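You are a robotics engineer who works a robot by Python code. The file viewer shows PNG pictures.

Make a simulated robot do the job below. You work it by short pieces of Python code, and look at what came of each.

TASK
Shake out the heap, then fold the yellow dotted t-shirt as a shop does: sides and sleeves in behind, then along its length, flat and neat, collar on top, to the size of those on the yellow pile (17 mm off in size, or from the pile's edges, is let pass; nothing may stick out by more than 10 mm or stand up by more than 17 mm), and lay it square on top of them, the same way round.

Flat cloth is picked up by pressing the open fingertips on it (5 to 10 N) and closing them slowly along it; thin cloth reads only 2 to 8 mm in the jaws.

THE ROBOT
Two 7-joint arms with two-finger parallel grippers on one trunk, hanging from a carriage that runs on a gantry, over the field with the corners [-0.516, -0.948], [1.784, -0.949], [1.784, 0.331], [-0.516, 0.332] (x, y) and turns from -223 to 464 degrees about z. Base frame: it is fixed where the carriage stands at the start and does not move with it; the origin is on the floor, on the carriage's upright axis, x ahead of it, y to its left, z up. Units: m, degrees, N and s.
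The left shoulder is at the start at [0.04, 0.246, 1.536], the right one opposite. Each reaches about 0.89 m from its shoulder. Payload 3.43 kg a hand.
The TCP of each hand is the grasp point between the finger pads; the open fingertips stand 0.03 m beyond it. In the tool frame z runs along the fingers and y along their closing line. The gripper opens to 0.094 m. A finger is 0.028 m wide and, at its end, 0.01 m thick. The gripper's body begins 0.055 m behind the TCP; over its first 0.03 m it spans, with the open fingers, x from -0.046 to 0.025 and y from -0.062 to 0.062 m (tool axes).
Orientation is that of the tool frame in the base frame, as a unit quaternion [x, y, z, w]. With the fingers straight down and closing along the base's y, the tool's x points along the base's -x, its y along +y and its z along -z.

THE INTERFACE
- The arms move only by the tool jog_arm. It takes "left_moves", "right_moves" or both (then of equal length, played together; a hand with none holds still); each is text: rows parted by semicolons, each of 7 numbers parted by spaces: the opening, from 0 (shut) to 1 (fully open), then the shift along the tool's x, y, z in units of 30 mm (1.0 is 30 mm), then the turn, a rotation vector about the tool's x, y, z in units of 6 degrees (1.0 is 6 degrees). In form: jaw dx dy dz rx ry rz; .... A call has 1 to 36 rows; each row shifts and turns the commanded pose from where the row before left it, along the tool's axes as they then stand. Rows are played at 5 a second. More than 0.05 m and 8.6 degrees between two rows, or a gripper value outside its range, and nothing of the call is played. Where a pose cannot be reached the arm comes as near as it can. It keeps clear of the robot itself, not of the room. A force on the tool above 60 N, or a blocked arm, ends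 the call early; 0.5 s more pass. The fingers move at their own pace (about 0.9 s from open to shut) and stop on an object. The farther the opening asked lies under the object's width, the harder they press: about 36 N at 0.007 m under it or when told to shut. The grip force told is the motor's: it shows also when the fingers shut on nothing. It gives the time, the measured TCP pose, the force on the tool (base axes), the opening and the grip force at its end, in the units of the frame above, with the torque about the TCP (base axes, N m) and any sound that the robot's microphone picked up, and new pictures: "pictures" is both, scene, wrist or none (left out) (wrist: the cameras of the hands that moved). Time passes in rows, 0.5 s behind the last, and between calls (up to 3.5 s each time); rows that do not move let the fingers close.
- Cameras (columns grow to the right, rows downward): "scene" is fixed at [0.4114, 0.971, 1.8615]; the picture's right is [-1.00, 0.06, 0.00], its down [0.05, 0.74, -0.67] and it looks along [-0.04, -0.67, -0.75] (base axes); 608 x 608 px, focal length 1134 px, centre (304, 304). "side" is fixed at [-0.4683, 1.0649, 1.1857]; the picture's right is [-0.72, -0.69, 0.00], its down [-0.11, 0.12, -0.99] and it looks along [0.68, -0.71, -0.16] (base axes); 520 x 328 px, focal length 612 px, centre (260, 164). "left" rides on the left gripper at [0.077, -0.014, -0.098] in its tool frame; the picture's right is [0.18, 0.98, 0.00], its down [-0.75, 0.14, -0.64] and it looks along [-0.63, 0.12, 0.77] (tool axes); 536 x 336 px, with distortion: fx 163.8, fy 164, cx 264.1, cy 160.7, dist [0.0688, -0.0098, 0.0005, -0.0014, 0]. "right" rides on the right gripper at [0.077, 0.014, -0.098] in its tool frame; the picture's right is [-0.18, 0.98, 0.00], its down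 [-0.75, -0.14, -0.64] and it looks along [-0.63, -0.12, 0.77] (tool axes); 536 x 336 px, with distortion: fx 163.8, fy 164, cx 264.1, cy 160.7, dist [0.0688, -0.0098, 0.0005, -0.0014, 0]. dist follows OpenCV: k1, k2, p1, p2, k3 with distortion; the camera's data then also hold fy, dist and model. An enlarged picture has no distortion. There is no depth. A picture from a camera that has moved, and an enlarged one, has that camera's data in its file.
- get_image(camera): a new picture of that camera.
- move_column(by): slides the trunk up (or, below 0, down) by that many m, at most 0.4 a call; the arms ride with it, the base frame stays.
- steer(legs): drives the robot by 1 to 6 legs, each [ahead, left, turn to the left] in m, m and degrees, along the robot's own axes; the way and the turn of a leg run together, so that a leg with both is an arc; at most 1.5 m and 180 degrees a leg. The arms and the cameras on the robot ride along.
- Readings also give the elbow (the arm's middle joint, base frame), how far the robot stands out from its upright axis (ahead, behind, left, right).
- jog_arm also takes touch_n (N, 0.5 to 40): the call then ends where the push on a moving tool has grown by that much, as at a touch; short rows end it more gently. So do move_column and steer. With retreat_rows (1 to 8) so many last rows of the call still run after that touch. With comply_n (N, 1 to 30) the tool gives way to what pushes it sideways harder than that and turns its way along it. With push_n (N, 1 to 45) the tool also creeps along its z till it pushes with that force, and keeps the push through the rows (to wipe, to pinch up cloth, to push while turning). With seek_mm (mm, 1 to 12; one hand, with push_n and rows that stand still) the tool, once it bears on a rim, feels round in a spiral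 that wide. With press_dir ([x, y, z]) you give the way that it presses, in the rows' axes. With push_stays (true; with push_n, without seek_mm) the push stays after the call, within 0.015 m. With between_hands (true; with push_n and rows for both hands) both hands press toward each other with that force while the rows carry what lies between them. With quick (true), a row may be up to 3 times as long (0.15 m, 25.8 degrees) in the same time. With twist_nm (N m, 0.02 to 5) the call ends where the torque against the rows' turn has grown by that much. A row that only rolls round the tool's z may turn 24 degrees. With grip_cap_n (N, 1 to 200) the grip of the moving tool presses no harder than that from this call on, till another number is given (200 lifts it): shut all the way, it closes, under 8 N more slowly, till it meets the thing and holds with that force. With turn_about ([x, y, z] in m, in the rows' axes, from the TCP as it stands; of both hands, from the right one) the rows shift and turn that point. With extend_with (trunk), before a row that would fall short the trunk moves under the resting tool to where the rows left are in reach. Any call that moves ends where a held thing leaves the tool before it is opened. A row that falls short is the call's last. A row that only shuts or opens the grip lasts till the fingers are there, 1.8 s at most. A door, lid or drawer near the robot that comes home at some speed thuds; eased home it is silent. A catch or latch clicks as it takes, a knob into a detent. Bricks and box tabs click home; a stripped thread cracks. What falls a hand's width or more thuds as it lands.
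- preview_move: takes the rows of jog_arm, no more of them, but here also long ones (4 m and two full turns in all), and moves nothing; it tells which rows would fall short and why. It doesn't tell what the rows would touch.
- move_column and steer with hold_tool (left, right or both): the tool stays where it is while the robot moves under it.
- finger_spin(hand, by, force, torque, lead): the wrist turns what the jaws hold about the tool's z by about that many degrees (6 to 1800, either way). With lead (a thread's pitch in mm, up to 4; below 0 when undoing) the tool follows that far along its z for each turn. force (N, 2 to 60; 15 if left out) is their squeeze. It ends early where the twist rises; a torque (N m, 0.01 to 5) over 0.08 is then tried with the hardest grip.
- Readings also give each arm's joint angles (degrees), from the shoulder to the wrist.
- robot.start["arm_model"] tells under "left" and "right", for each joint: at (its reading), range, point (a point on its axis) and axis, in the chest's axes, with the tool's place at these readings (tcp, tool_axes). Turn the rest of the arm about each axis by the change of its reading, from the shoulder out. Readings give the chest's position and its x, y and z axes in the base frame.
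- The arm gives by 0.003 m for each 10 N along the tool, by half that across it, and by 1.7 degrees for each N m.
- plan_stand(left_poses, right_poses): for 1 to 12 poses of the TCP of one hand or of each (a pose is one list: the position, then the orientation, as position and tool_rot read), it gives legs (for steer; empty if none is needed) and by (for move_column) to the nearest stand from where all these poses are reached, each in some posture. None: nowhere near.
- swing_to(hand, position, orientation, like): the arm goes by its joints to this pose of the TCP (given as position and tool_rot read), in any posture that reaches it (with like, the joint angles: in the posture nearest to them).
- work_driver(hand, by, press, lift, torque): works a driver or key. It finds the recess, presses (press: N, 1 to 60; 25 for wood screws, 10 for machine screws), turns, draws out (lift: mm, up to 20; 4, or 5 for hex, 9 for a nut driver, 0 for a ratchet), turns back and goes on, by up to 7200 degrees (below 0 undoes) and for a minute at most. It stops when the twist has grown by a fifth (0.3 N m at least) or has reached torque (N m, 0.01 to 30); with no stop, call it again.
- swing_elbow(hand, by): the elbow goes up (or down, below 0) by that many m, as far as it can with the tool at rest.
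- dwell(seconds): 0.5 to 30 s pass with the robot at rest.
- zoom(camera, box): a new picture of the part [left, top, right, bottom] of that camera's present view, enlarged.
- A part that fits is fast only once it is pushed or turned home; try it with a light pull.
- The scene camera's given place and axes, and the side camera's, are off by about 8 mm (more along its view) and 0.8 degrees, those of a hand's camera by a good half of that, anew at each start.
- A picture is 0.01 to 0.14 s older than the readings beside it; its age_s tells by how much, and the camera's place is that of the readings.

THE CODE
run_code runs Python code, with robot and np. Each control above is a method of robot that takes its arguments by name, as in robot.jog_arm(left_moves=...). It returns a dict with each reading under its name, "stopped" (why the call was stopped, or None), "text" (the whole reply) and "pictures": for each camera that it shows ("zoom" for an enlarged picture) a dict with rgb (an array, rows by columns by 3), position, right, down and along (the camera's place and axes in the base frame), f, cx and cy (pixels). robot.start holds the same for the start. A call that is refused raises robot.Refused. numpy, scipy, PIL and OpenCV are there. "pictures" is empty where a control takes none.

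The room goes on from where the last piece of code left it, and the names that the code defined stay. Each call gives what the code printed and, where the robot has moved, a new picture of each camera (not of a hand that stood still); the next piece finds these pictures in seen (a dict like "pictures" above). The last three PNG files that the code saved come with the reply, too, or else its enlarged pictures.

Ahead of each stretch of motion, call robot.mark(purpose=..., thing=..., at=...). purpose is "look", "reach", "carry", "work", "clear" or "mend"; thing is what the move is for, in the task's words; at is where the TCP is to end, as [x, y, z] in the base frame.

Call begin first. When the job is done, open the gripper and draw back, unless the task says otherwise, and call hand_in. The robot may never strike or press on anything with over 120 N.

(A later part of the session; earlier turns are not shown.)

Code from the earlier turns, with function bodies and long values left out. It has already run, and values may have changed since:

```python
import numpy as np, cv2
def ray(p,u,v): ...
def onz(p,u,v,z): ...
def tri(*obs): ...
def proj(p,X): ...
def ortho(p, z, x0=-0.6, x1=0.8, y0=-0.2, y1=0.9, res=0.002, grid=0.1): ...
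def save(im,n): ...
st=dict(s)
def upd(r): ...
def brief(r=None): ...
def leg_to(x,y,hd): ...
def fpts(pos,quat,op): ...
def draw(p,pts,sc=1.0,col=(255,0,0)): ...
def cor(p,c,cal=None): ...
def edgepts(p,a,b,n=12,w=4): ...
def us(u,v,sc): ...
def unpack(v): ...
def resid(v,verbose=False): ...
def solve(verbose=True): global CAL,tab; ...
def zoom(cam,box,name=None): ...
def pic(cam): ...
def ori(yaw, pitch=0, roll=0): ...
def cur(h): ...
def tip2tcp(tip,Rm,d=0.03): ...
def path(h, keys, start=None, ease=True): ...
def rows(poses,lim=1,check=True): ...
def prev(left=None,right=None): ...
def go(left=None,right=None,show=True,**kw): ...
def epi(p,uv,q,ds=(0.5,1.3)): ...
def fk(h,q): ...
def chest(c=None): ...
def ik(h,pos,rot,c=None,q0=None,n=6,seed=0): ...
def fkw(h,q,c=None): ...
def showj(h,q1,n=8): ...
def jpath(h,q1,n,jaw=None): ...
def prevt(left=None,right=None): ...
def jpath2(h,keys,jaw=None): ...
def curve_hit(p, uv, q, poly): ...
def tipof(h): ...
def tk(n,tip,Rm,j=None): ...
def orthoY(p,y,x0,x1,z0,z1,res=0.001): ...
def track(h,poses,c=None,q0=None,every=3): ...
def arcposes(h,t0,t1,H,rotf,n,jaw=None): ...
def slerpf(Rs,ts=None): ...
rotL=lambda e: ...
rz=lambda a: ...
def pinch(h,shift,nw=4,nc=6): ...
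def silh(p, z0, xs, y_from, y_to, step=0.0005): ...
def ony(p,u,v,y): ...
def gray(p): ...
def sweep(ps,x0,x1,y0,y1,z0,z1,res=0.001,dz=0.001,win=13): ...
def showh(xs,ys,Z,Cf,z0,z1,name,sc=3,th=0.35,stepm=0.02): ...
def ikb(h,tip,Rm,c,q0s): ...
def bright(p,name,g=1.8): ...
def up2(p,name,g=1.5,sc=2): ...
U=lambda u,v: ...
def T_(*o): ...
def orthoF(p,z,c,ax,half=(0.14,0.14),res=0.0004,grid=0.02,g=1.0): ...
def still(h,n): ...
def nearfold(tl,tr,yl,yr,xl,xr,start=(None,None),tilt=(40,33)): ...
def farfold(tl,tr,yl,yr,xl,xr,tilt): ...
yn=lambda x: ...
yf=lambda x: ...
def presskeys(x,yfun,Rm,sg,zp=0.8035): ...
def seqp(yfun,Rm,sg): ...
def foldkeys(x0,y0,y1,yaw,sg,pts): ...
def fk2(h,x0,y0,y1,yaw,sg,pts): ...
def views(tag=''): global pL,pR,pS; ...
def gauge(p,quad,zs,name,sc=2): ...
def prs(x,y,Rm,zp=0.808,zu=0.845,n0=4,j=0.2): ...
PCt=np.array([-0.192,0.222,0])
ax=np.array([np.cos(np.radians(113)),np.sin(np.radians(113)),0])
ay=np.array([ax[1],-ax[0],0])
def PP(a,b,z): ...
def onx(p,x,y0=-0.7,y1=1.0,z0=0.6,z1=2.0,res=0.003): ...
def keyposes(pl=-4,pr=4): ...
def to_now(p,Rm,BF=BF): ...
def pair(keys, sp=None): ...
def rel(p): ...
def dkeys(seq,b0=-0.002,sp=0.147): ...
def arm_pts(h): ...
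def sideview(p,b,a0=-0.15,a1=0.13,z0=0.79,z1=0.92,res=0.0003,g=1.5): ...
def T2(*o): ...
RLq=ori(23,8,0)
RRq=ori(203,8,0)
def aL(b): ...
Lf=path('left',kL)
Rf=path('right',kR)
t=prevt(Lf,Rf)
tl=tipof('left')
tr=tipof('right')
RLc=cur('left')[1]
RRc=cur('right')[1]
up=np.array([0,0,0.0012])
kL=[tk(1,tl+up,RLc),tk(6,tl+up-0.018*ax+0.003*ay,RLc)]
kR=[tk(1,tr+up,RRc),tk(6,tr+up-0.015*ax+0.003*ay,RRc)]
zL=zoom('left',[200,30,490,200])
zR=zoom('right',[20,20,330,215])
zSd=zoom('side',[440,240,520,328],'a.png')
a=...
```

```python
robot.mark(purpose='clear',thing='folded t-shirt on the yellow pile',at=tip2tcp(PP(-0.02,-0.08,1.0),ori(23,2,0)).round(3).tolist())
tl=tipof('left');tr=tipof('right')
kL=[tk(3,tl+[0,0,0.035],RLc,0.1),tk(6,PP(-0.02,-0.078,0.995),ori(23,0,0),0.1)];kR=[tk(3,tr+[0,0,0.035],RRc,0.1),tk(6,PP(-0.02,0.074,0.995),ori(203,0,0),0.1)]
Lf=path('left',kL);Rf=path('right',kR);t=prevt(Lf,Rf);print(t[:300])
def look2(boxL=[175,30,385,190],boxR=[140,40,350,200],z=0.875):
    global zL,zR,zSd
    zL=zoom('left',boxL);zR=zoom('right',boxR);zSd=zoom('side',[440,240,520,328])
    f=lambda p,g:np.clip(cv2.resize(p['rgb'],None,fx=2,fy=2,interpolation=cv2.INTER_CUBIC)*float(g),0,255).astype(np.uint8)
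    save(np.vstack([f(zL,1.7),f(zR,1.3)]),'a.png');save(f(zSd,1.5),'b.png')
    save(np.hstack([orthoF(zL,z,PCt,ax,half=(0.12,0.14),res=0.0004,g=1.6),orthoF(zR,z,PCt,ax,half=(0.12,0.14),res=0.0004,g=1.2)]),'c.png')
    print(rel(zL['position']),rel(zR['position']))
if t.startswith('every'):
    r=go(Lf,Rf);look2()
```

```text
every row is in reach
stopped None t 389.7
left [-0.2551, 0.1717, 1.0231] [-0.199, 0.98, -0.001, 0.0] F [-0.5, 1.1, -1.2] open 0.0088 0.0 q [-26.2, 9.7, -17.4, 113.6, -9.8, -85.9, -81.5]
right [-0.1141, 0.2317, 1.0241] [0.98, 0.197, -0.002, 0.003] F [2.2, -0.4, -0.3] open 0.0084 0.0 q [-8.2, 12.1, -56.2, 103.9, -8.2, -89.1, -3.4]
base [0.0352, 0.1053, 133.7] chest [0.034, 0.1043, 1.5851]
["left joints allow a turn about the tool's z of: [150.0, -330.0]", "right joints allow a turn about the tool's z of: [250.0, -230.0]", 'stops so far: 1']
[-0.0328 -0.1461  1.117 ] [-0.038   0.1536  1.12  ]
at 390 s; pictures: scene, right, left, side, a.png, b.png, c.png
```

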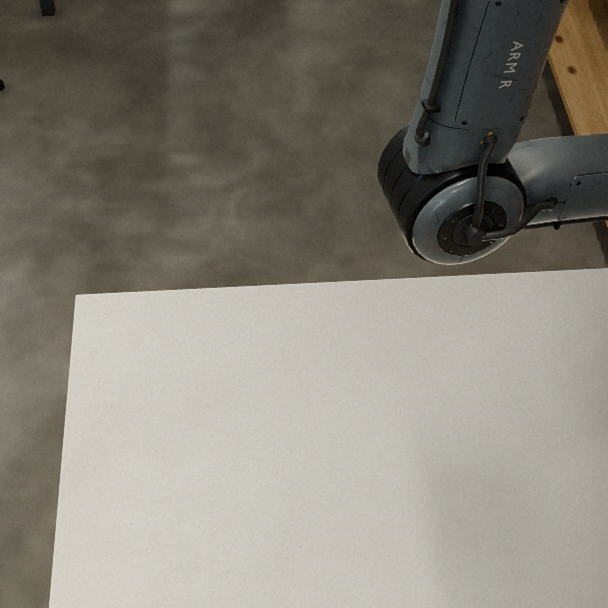

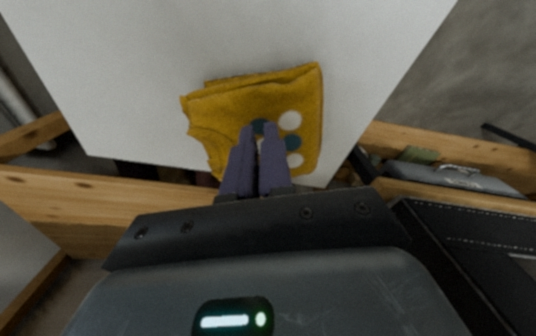

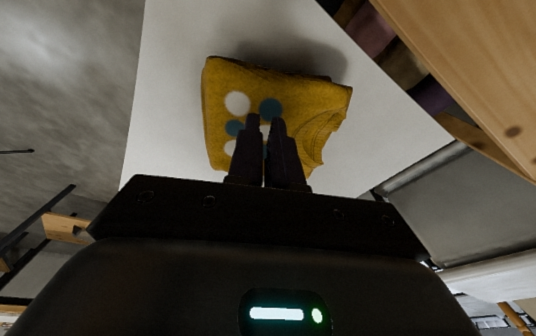

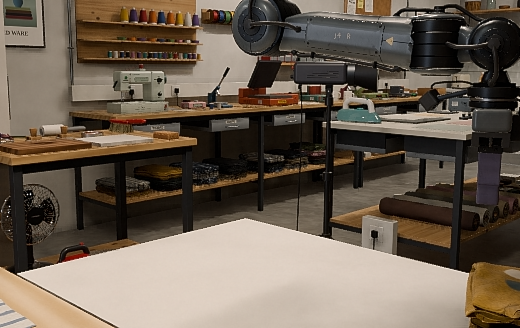

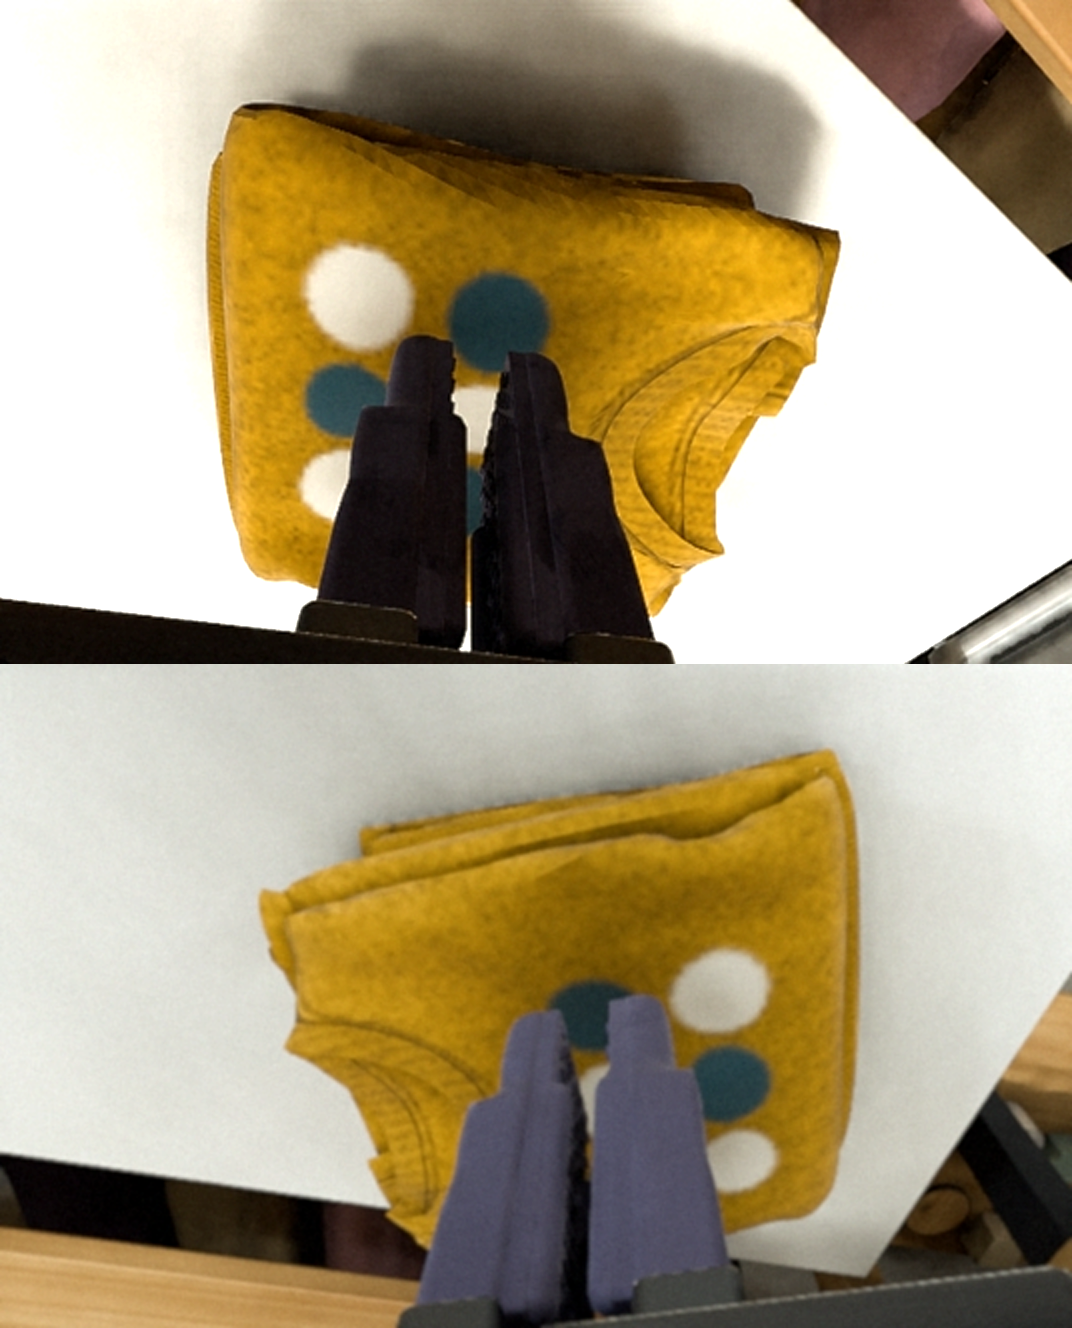

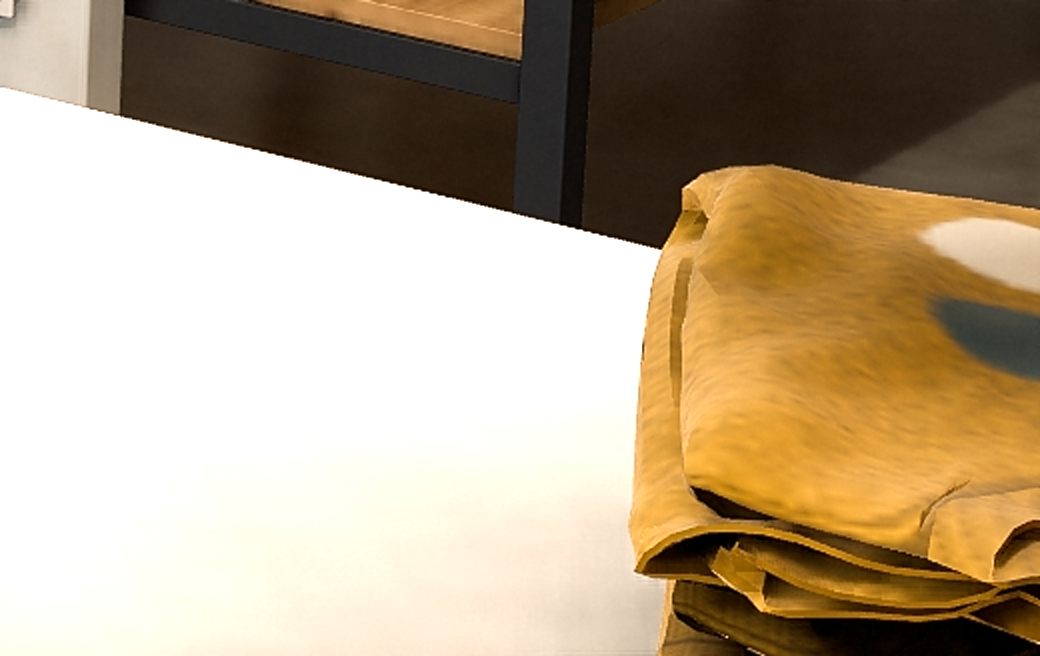

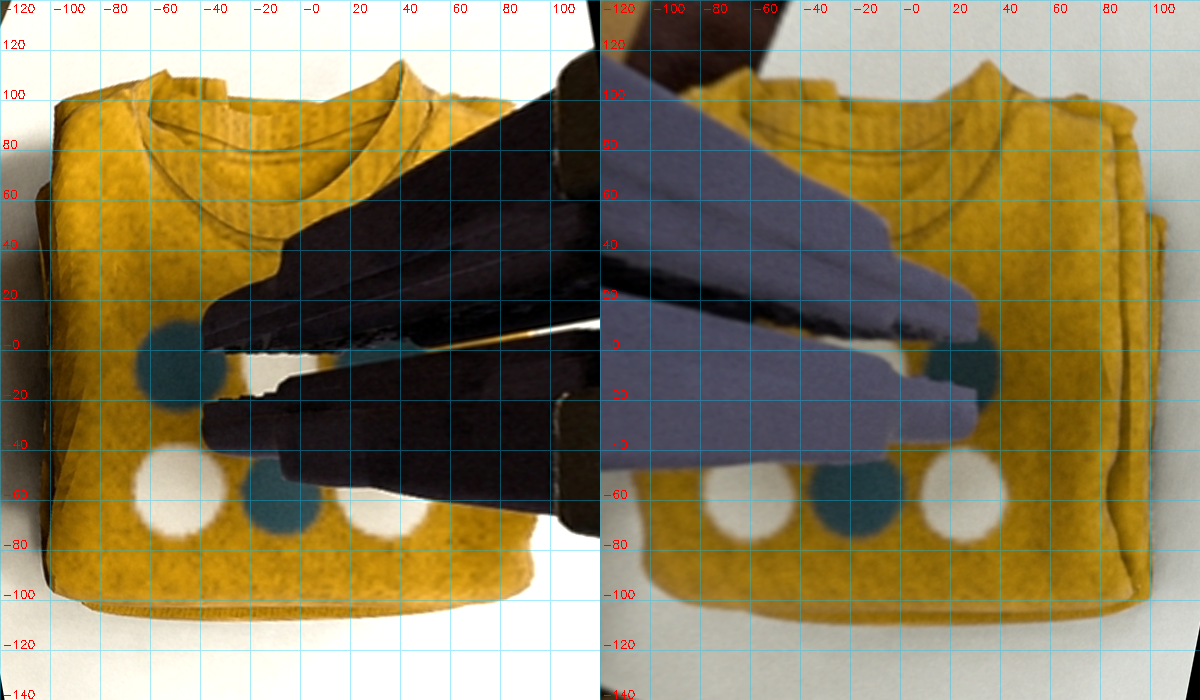

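```python
pL=pic('left');pR=pic('right')
cL=zoom('left',[430,120,480,160]);cR=zoom('right',[65,135,115,175])
save(np.vstack([cL['rgb'],cR['rgb']]),'a.png')
eL=zoom('left',[192,45,292,105]);eL2=zoom('left',[265,55,365,120])
eR=zoom('right',[240,52,335,115]);eR2=zoom('right',[172,65,267,125])
def strip(ps,z,b0,b1,g):
    out=0
    for p in ps:
        A,B=np.meshgrid(np.arange(-0.125,0.125,0.00022),np.arange(b0,b1,0.00022));X=PCt+A[...,None]*ax+B[...,None]*ay+np.array([0,0,z])
        uv=proj(p,X).astype(np.float32);im=np.clip(cv2.remap(np.ascontiguousarray(p['rgb']),uv[...,0],uv[...,1],cv2.INTER_CUBIC)*float(g),0,255).astype(np.uint8);out=np.maximum(out,im)
    ov=out.copy()
    for k in np.arange(-0.12,0.125,0.02): c=int((k+0.125)/0.00022);cv2.line(ov,(c,0),(c,999),(0,200,255),1);cv2.putText(out,f'{k*1000:.0f}',(c+2,12),0,0.4,(255,0,0),1)
    for k in np.arange(np.ceil(b0*100)/100,b1,0.01): r_=int((k-b0)/0.00022);cv2.line(ov,(0,r_),(9999,r_),(0,200,255),1);cv2.putText(out,f'{k*1000:.0f}',(2,r_-2),0,0.4,(255,0,0),1)
    return cv2.addWeighted(ov,0.3,out,0.7,0)
save(np.vstack([strip([eL,eL2],0.87,-0.118,-0.06,2.0),strip([eR,eR2],0.87,0.06,0.118,1.3)]),'b.png')
```

```text
at 390 s; pictures: a.png, b.png
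```

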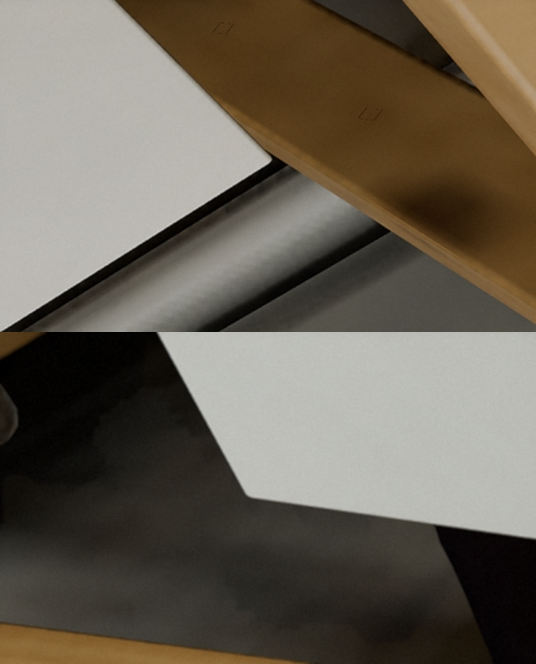

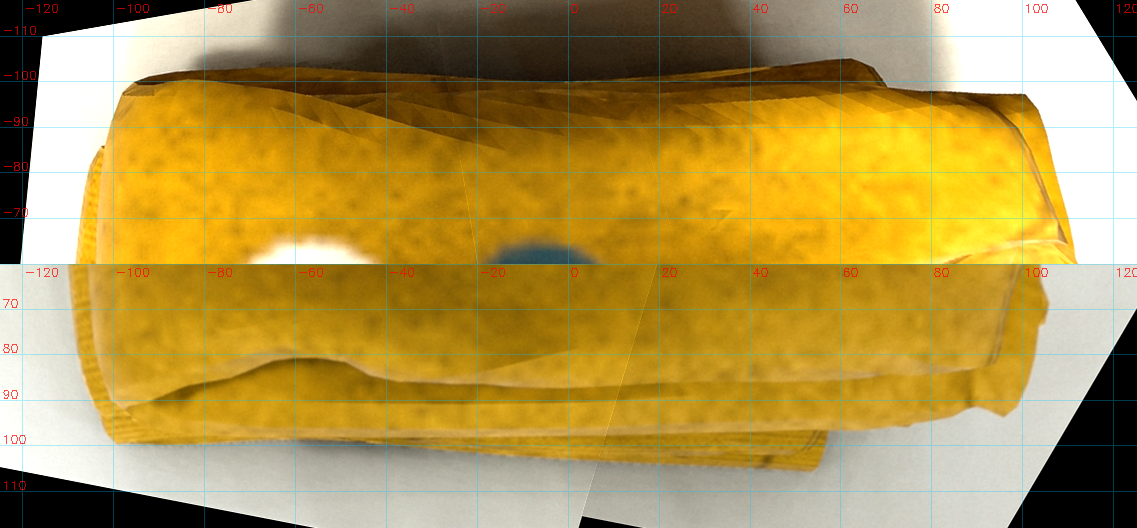

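```python
print(tri((cL,273,160),(cR,248,165)))
print(rel(onz(cL,273,160,0.80)),rel(onz(cR,248,165,0.80)))
# table edge x=-0.364 and near edge as seen by each
for nm,p,uvs in[('L',cL,[(115,0),(0,330)]),('R',cR,[(158,0),(535,207)])]:
    print(nm,[onz(p,*uv,0.80).round(4).tolist() for uv in uvs])
def T2(*o):
    X,e=tri(*[(p,*U(u,v)) for p,u,v in o]);return rel(X),e
print('low left',T2((zL,359,297),(zR,735,1160-664)))
print('low mid',T2((zL,350,400),(zR,725,1084-664)))
print('R tip',T2((zL,724,552),(zR,285,1047-664)),T2((zR,285,1047-664),(zSd,995,582)))
print('L tip',T2((zL,815,362),(zR,387,1212-664)))
print('L flap',T2((zL,775,415),(zR,370,1160-664)))
print('R hem',T2((zR,261,890-664),(zSd,637,572)))
print('R sh',T2((zR,290,914-664),(zSd,688,480)))
print('R fold',T2((zR,825,775-664),(zSd,683,192)))
```

```text
(array([-0.3655339 ,  0.59234446,  0.79773864]), [0.0, 0.0])
[ 0.4056 -0.016   0.8   ] [ 0.4055 -0.0138  0.8   ]
L [[-0.3654, 0.506, 0.8], [-0.2965, 0.5884, 0.8]]
R [[-0.308, 0.5896, 0.8], [-0.3636, 0.516, 0.8]]
low left (array([-0.0559, -0.0525,  0.8829]), [0.0007, 0.0007])
low mid (array([-0.0559, -0.0123,  0.8815]), [0.0001, 0.0001])
R tip (array([0.1137, 0.0371, 0.8785]), [0.0002, 0.0002]) (array([0.1121, 0.037 , 0.8809]), [0.0012, 0.0012])
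L tip (array([ 0.1094, -0.0556,  0.8794]), [0.0004, 0.0004])
L flap (array([ 0.1088, -0.0291,  0.8719]), [0.0006, 0.0006])
R hem (array([0.0974, 0.0922, 0.8683]), [0.0006, 0.0006])
R sh (array([0.0848, 0.0855, 0.8812]), [0.001, 0.001])
R fold (array([-0.0971,  0.0923,  0.8755]), [0.0011, 0.0011])
at 390 s; pictures: none, as the robot has not moved
```

```python
e=zoom('side',[455,258,520,328])
save(np.clip(cv2.resize(e['rgb'],None,fx=2,fy=2,interpolation=cv2.INTER_CUBIC)*1.7,0,255).astype(np.uint8),'a.png')
# the open end on the plane a=0.097
Bv,Zv=np.meshgrid(np.arange(0.115,0.0,-0.00012),np.arange(0.905,0.84,-0.00012));X=PCt+0.097*ax+Bv[...,None]*ay+Zv[...,None]*np.array([0,0,1.])
uv=proj(e,X).astype(np.float32);im=np.clip(cv2.remap(np.ascontiguousarray(e['rgb']),uv[...,0],uv[...,1],cv2.INTER_CUBIC)*1.8,0,255).astype(np.uint8)
for k in np.arange(0.11,0,-0.01): c=int((0.115-k)/0.00012);cv2.line(im,(c,0),(c,12),(255,0,0),1);cv2.putText(im,f'{k*1000:.0f}',(c+2,24),0,0.4,(255,0,0),1)
for k in np.arange(0.9,0.84,-0.01): r_=int((0.905-k)/0.00012);cv2.line(im,(0,r_),(12,r_),(255,0,0),1);cv2.putText(im,f'{k:.2f}',(14,r_),0,0.4,(255,0,0),1)
save(im,'b.png')
f=lambda p,g:np.clip(p['rgb']*float(g),0,255).astype(np.uint8)
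save(np.vstack([np.hstack([f(eL,2.6),f(eL2,2.6)]),np.hstack([f(eR2,1.4),f(eR,1.4)])]),'c.png')
```

```text
at 390 s; pictures: a.png, b.png, c.png
```

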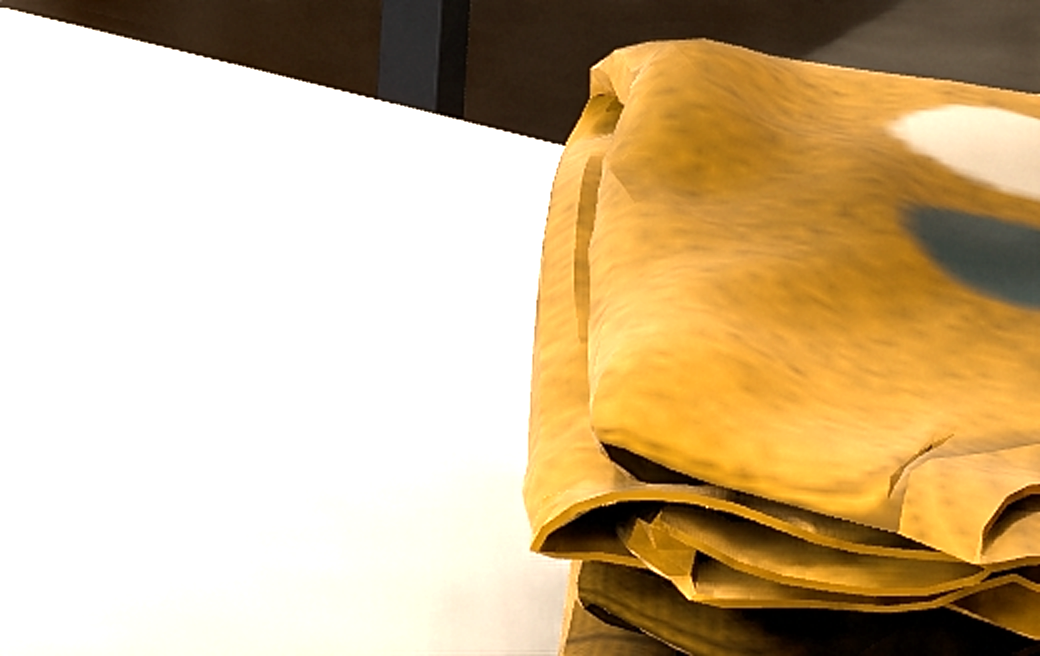

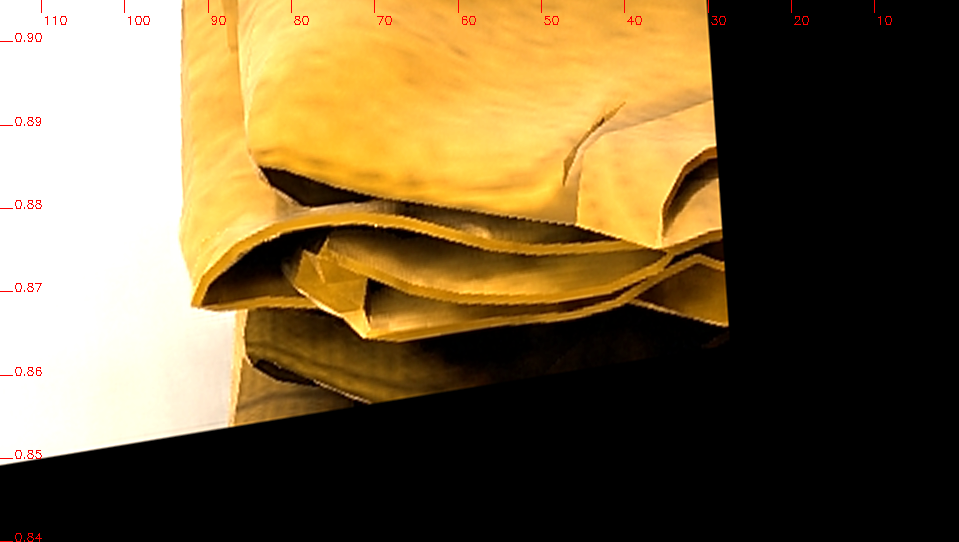

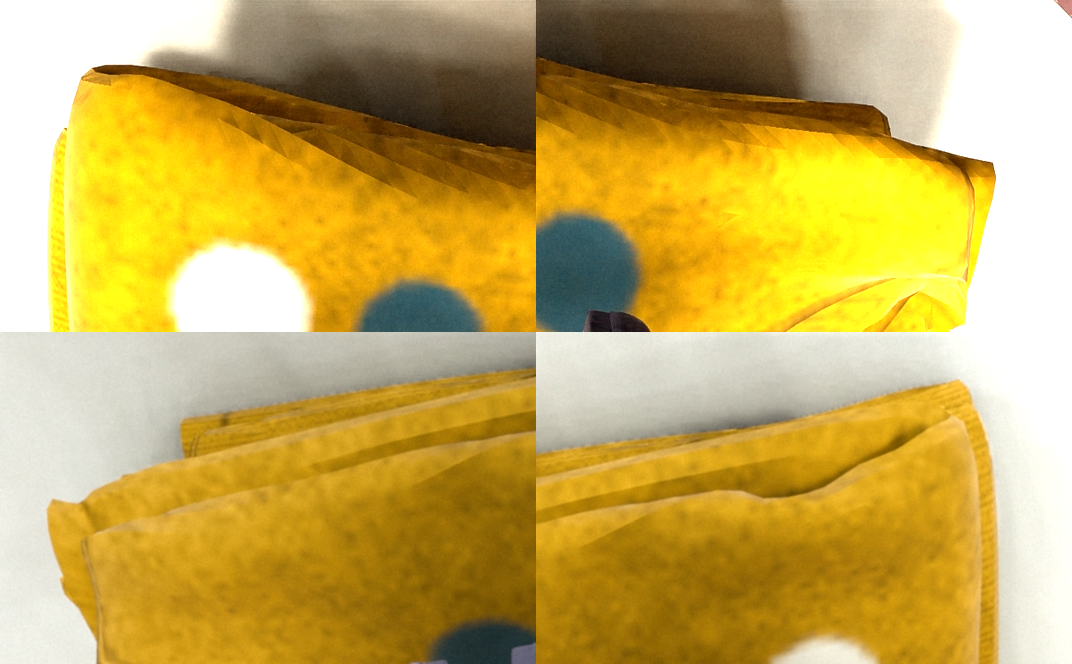

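```python
RLv=ori(23,0,0);RRv=ori(203,0,0);A0=-0.028;J=0.75
kL=[tk(4,PP(A0,-0.120,0.93),RLv,J),tk(4,PP(A0,-0.125,0.868),RLv,J),tk(1,PP(A0,-0.123,0.866),RLv,J),tk(3,PP(A0,-0.110,0.866),RLv,J),tk(4,PP(A0,-0.097,0.871),RLv,J)]
kR=[tk(4,PP(A0,0.115,0.93),RRv,J),tk(4,PP(A0,0.120,0.868),RRv,J),tk(1,PP(A0,0.118,0.866),RRv,J),tk(3,PP(A0,0.105,0.866),RRv,J),tk(4,PP(A0,0.092,0.871),RRv,J)]
Lf=path('left',kL);Rf=path('right',kR);t=prevt(Lf,Rf);print(t[:300])
for i in(4,8):
    o=ik('left',Lf[i][0],Lf[i][1],n=1);_,_,pts=fkw('left',o['q']);print(i,o['q'],o['elbow'],pts[4].round(3),pts[5].round(3),(Lf[i][0]+Lf[i][1].apply([0.077,-0.014,-0.098])).round(3))
if t.startswith('every'):
    robot.mark(purpose='work',thing='pat the sides of the folded t-shirt in to the width of the pile',at=tip2tcp(PP(A0,-0.097,0.871),RLv).round(3).tolist())
    r=go(Lf,Rf);print(rel(tipof('left')),rel(tipof('right')))
    zL=zoom('left',[140,50,430,200]);zR=zoom('right',[100,60,390,210])
    f=lambda p,g:np.clip(p['rgb']*float(g),0,255).astype(np.uint8)
    save(np.vstack([f(zL,1.8),f(zR,1.3)]),'b.png')
    e=zoom('side',[455,250,520,328]);save(f(e,1.6),'a.png')
```

```text
every row is in reach
4 [-21.  16. -13. 100. -36. -73. -57.] [-0.17 -0.16  1.27] [-0.303  0.072  1.169] [-0.291  0.145  1.146] [-0.357  0.106  1.058]
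8 [-17.  17. -20.  88. -23. -64. -66.] [-0.19 -0.15  1.26] [-0.293  0.077  1.122] [-0.29   0.148  1.088] [-0.362  0.104  0.996]
stopped None t 393.2
left [-0.2699, 0.1578, 0.9013] [-0.199, 0.98, 0.001, 0.002] F [-1.4, 0.5, -0.4] open 0.0703 0.1 q [-21.0, 9.0, -17.2, 89.9, -5.8, -67.0, -86.6]
right [-0.0962, 0.2327, 0.9005] [0.98, 0.2, 0.002, -0.001] F [1.9, 2.0, 0.9] open 0.0703 0.1 q [-3.7, 11.3, -61.9, 81.1, -5.3, -69.7, -1.7]
base [0.0352, 0.1053, 133.6] chest [0.034, 0.1042, 1.5844]
["left joints allow a turn about the tool's z of: [220.0, -70.0]", "right joints allow a turn about the tool's z of: [120.0, -290.0]", 'stops so far: 1']
[-0.0286 -0.0967  0.8713] [-0.0275  0.0925  0.8705]
at 393 s; pictures: scene, right, left, side, b.png, a.png
```

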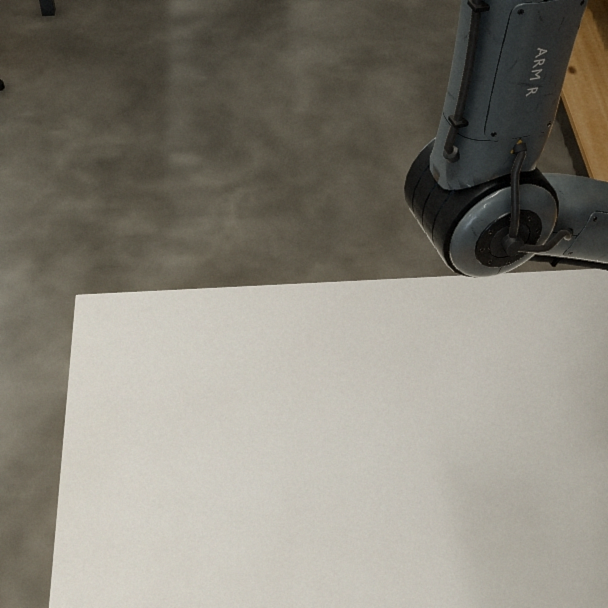

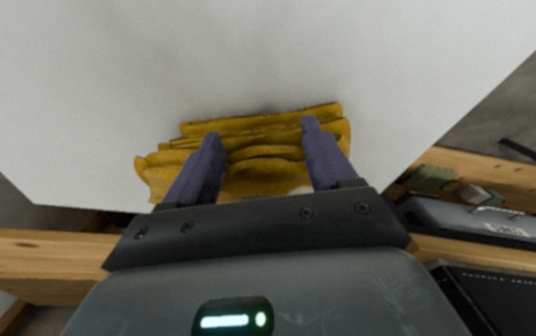

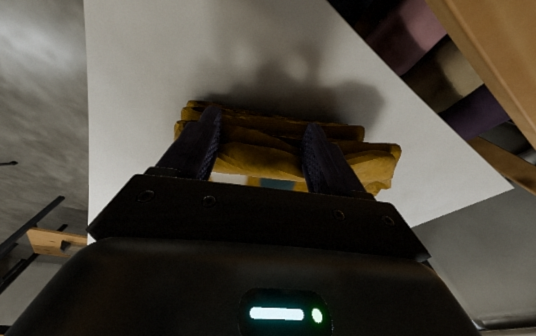

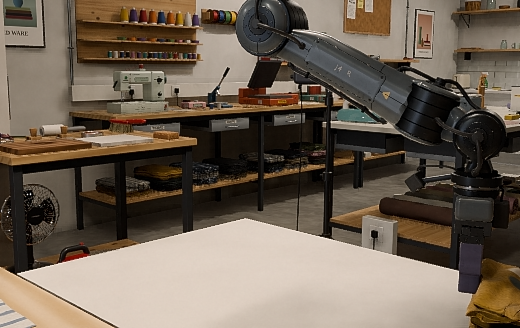

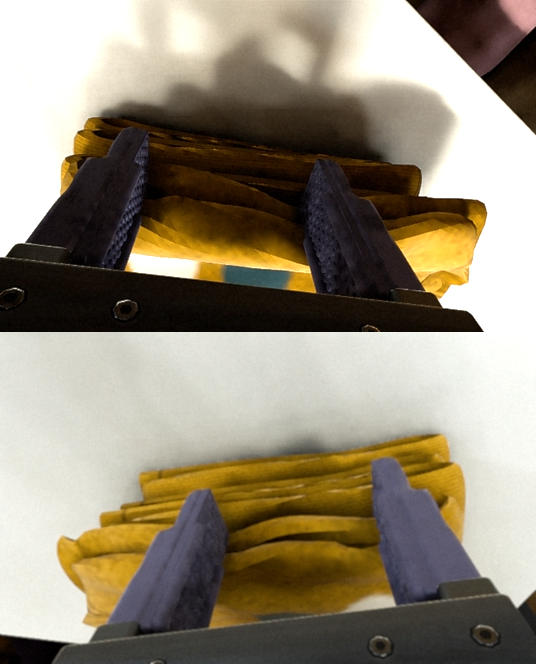

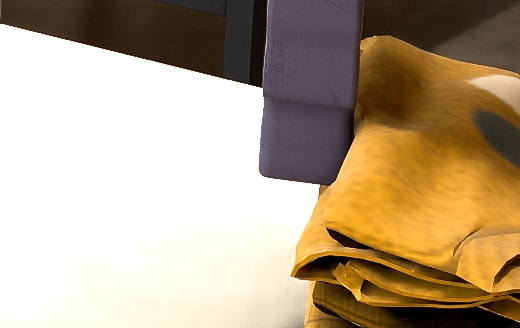

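```python
kL=[tk(3,PP(A0,-0.115,0.878),RLv,J),tk(6,PP(-0.02,-0.10,0.975),RLv,0.6)]
kR=[tk(3,PP(A0,0.110,0.878),RRv,J),tk(6,PP(-0.02,0.096,0.975),RRv,0.6)]
robot.mark(purpose='clear',thing='folded t-shirt on the yellow pile',at=tip2tcp(PP(-0.02,-0.10,0.975),RLv).round(3).tolist())
r=go(path('left',kL),path('right',kR))
def edges(z=0.872,bl=([180,55,290,135],[265,65,385,145]),br=([240,62,350,135],[150,75,270,150])):
    global eL,eL2,eR,eR2,e
    eL=zoom('left',bl[0]);eL2=zoom('left',bl[1]);eR=zoom('right',br[0]);eR2=zoom('right',br[1])
    save(np.vstack([strip([eL,eL2],z,-0.118,-0.06,2.0),strip([eR,eR2],z,0.06,0.118,1.3)]),'b.png')
    e=zoom('side',[455,250,520,328])
    Bv,Zv=np.meshgrid(np.arange(0.115,0.02,-0.00015),np.arange(0.95,0.845,-0.00015));X=PCt+0.097*ax+Bv[...,None]*ay+Zv[...,None]*np.array([0,0,1.])
    uv=proj(e,X).astype(np.float32);im=np.clip(cv2.remap(np.ascontiguousarray(e['rgb']),uv[...,0],uv[...,1],cv2.INTER_CUBIC)*1.6,0,255).astype(np.uint8)
    for k in np.arange(0.11,0.02,-0.01): c=int((0.115-k)/0.00015);cv2.line(im,(c,0),(c,12),(255,0,0),1);cv2.putText(im,f'{k*1000:.0f}',(c+2,24),0,0.4,(255,0,0),1)
    for k in np.arange(0.94,0.845,-0.01): r_=int((0.95-k)/0.00015);cv2.line(im,(0,r_),(12,r_),(255,0,0),1);cv2.putText(im,f'{k:.2f}',(14,r_),0,0.4,(255,0,0),1)
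    save(im,'a.png');print(rel(eL['position']),rel(eR['position']))
edges()
zL=zoom('left',[175,45,385,200]);zR=zoom('right',[140,50,350,205])
save(np.hstack([orthoF(zL,0.878,PCt,ax,half=(0.12,0.14),res=0.0005,g=1.6),orthoF(zR,0.878,PCt,ax,half=(0.12,0.14),res=0.0005,g=1.2)]),'c.png')
```

```text
stopped None t 396.0
left [-0.2758, 0.1646, 1.0051] [-0.202, 0.979, 0.0, -0.002] F [0.6, 0.4, -1.2] open 0.0556 0.1 q [-25.8, 8.3, -13.6, 110.3, -10.2, -83.1, -84.8]
right [-0.0953, 0.2412, 1.0052] [0.98, 0.201, 0.0, -0.002] F [0.6, 0.8, -1.1] open 0.0553 0.0 q [-8.9, 15.0, -56.2, 103.4, -8.7, -86.0, -2.9]
base [0.0352, 0.1053, 133.6] chest [0.034, 0.1043, 1.5844]
["left joints allow a turn about the tool's z of: [190.0, -180.0]", "right joints allow a turn about the tool's z of: [230.0, -300.0]", 'stops so far: 1']
[-0.0321 -0.1676  1.0993] [-0.0369  0.1742  1.1015]
at 396 s; pictures: scene, right, left, side, b.png, a.png, c.png
```

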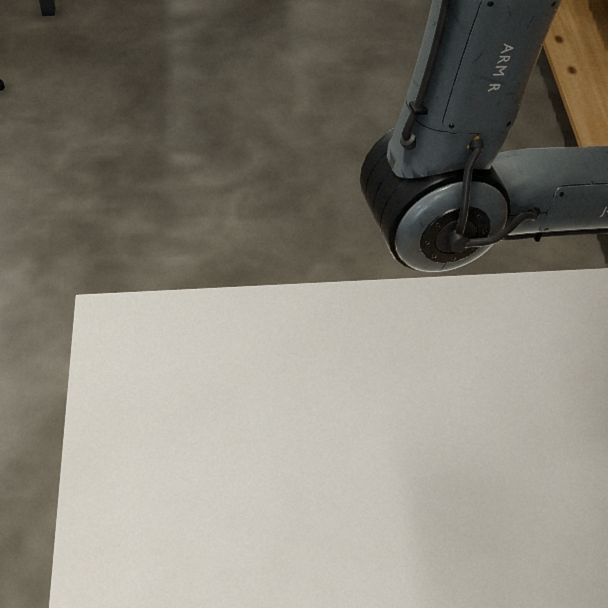

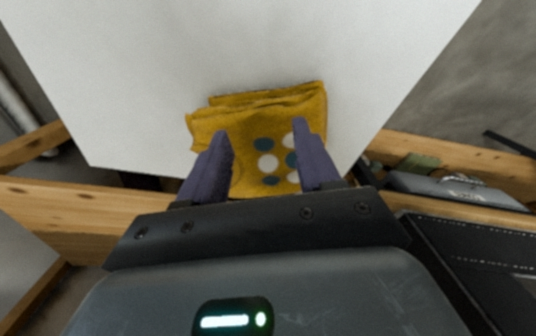

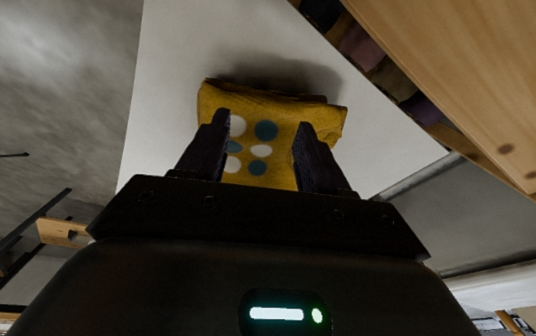

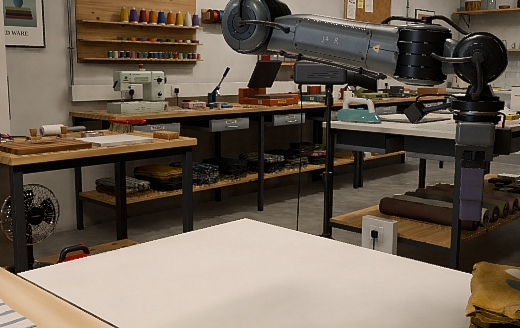

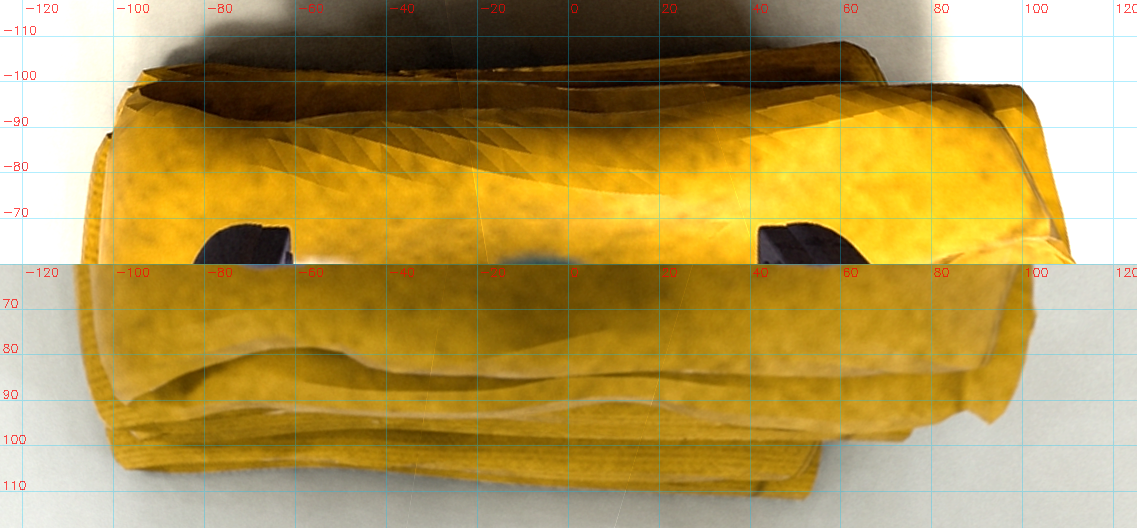

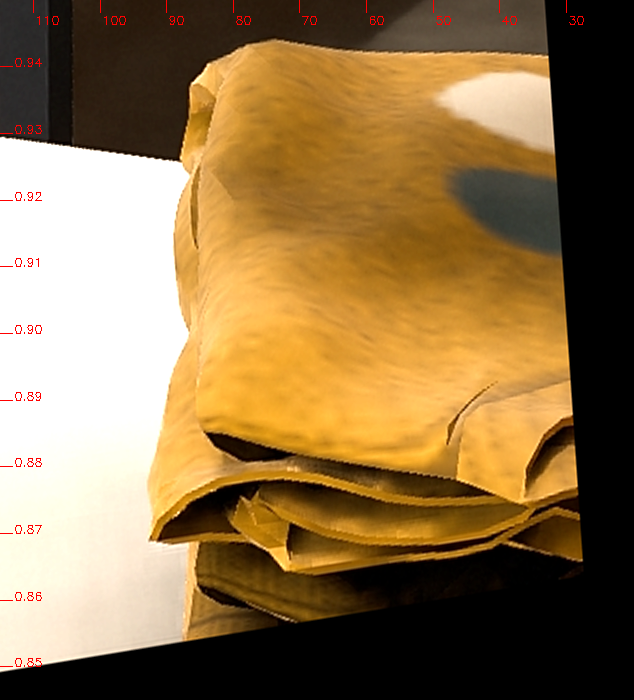

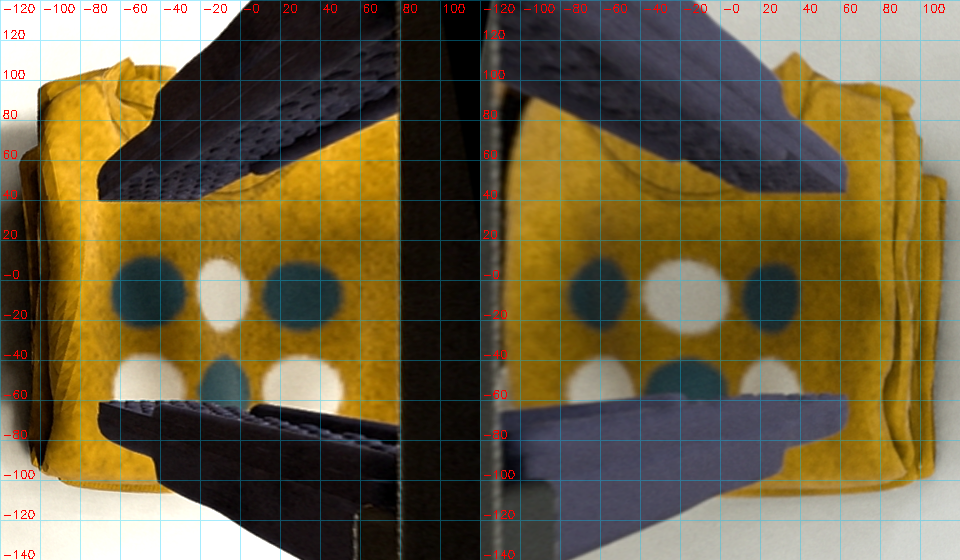

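```python
def dots(p,z=0.885):
    im=p['rgb'].astype(float);s=im.sum(2)+1
    yl=(im[...,0]-im[...,2])/(im[...,0]+8)
    m=(yl<0.25).astype(np.uint8);m=cv2.morphologyEx(m,cv2.MORPH_OPEN,np.ones((3,3),np.uint8))
    n,lab,stt,cen=cv2.connectedComponentsWithStats(m);out=[]
    for i in range(1,n):
        if 300<stt[i,4]<4000: out.append(cen[i])
    return out
dl=dots(zL);dr=dots(zR)
for a_ in dl:
    best=None
    for b_ in dr:
        X,e_=tri((zL,*a_),(zR,*b_))
        if 0.865<X[2]<0.915 and (best is None or e_[0]<best[1][0]): best=(X,e_)
    if best: print(a_.round(),rel(best[0]),best[1])
def hmap(zL,zR,name,z0=0.862,z1=0.915,win=11,th=0.3):
    res=0.001;bs=np.arange(-0.11,0.11,res);As=np.arange(0.125,-0.12,-res);B,A=np.meshgrid(bs,As);zs=np.arange(z0,z1,0.001);Gs=[np.log(gray(p)+8) for p in(zL,zR)];C=[]
    for z in zs:
        I=[]
        for p,g,da in zip((zL,zR),Gs,(0,0)):
            uv=proj(p,PCt+(A[...,None]+da)*ax+B[...,None]*ay+np.array([0,0,z])).astype(np.float32);a=cv2.remap(g,uv[...,0],uv[...,1],cv2.INTER_LINEAR)
            I.append(cv2.GaussianBlur(a,(0,0),1.0)-cv2.GaussianBlur(a,(0,0),3.5))
        bl=lambda a:cv2.GaussianBlur(a,(0,0),win/2.5);C.append(bl(I[0]*I[1])/np.sqrt(bl(I[0]**2)*bl(I[1]**2)+1e-12))
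    C=np.array(C);Z=zs[C.argmax(0)];Cf=C.max(0);showh(bs,As,Z,Cf,z0,z1,name,th=th,stepm=0.015);return Z,Cf
Z,Cf=hmap(zL,zR,'a.png',th=0.5)
f=lambda p,g:np.clip(cv2.resize(p['rgb'],None,fx=2,fy=2,interpolation=cv2.INTER_CUBIC)*float(g),0,255).astype(np.uint8)
save(np.vstack([f(zL,1.7),f(zR,1.3)]),'b.png')
```

```text
[239. 180.] [-0.0077 -0.0517  0.8864] [0.0003, 0.0003]
[229. 223.] [-0.0105 -0.0301  0.9069] [0.0002, 0.0002]
[220. 261.] [-0.0087  0.0274  0.8806] [0.0004, 0.0004]
at 396 s; pictures: a.png, b.png
```

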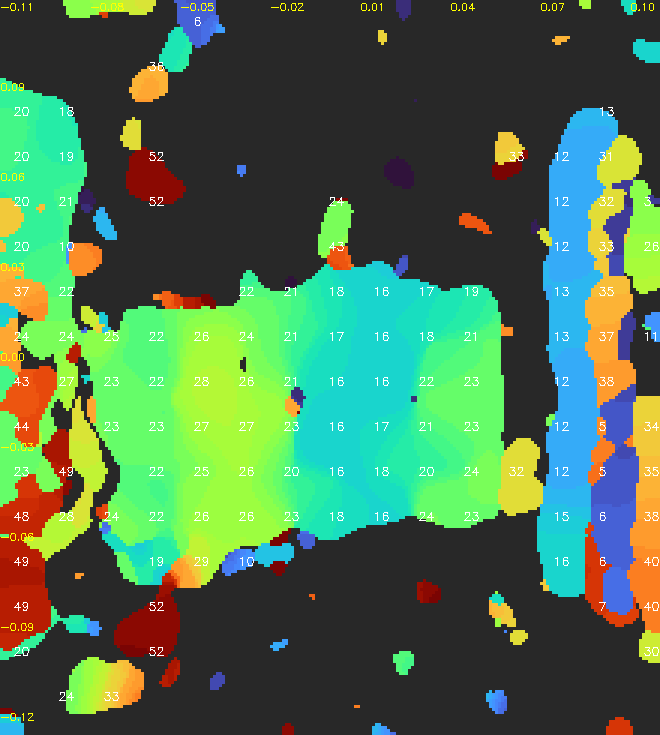

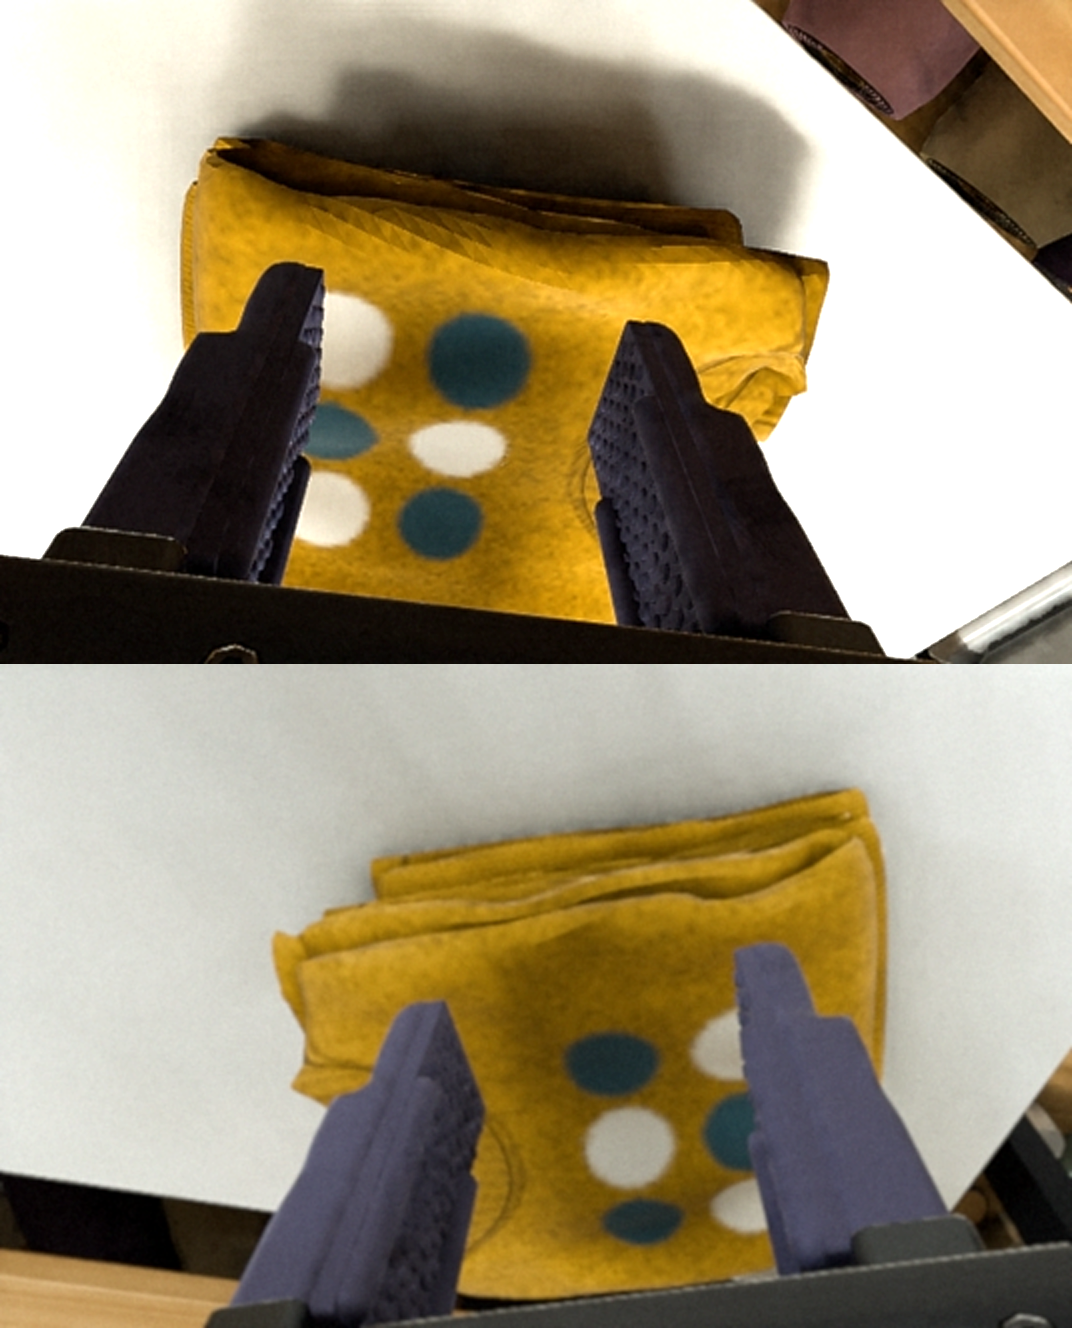

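```python
RLw=ori(23,-4,0);A1=0.061;J=0.37
kL=[tk(4,PP(A1-0.01,-0.116,0.925),RLw,J),tk(4,PP(A1,-0.121,0.869),RLw,J),tk(1,PP(A1,-0.119,0.867),RLw,J),tk(3,PP(A1,-0.107,0.867),RLw,J),tk(4,PP(A1,-0.094,0.872),RLw,J),tk(2,PP(A1,-0.094,0.872),RLw,J),tk(3,PP(A1,-0.113,0.879),RLw,J),tk(7,PP(0.0,-0.085,0.99),RLv,0.14)]
kR=[tk(4,PP(A1-0.01,0.114,0.925),RRv,J),tk(4,PP(A1,0.119,0.868),RRv,J),tk(1,PP(A1,0.117,0.866),RRv,J),tk(3,PP(A1,0.106,0.866),RRv,J),tk(4,PP(A1,0.094,0.871),RRv,J),tk(2,PP(A1,0.094,0.871),RRv,J),tk(3,PP(A1,0.112,0.878),RRv,J),tk(7,PP(0.0,0.081,0.99),RRv,0.14)]
Lf=path('left',kL);Rf=path('right',kR);t=prevt(Lf,Rf);print(t[:300])
q0=np.array(st['left_joint angles']);ok=True
for i in(4,8,16,21,24):
    o=ik('left',Lf[i][0],Lf[i][1],q0=q0,n=1);q0=o['q'];_,_,pts=fkw('left',o['q']);print(i,o['q'],o['elbow'],pts[4].round(3),pts[5].round(3),(Lf[i][0]+Lf[i][1].apply([0.077,-0.014,-0.098])).round(3))
```

```text
every row is in reach
4 [ -6.  16. -24.  90. -34. -76. -51.] [-0.23 -0.1   1.25] [-0.326  0.155  1.166] [-0.307  0.228  1.143] [-0.376  0.184  1.058]
8 [  0.  17. -32.  76. -27. -66. -53.] [-0.25 -0.07  1.26] [-0.33   0.163  1.12 ] [-0.314  0.231  1.084] [-0.384  0.191  1.002]
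16 [  6.  19. -43.  76. -35. -64. -35.] [-0.28 -0.06  1.26] [-0.32   0.191  1.13 ] [-0.285  0.251  1.093] [-0.359  0.202  1.005]
21 [  9.  23. -46.  76. -43. -61. -26.] [-0.3  -0.06  1.27] [-0.346  0.185  1.136] [-0.304  0.235  1.094] [-0.377  0.195  1.012]
24 [ -3.  20. -29.  90. -47. -72. -34.] [-0.25 -0.1   1.26] [-0.335  0.159  1.171] [-0.295  0.22   1.144] [-0.362  0.174  1.053]
at 396 s; pictures: scene, side
```

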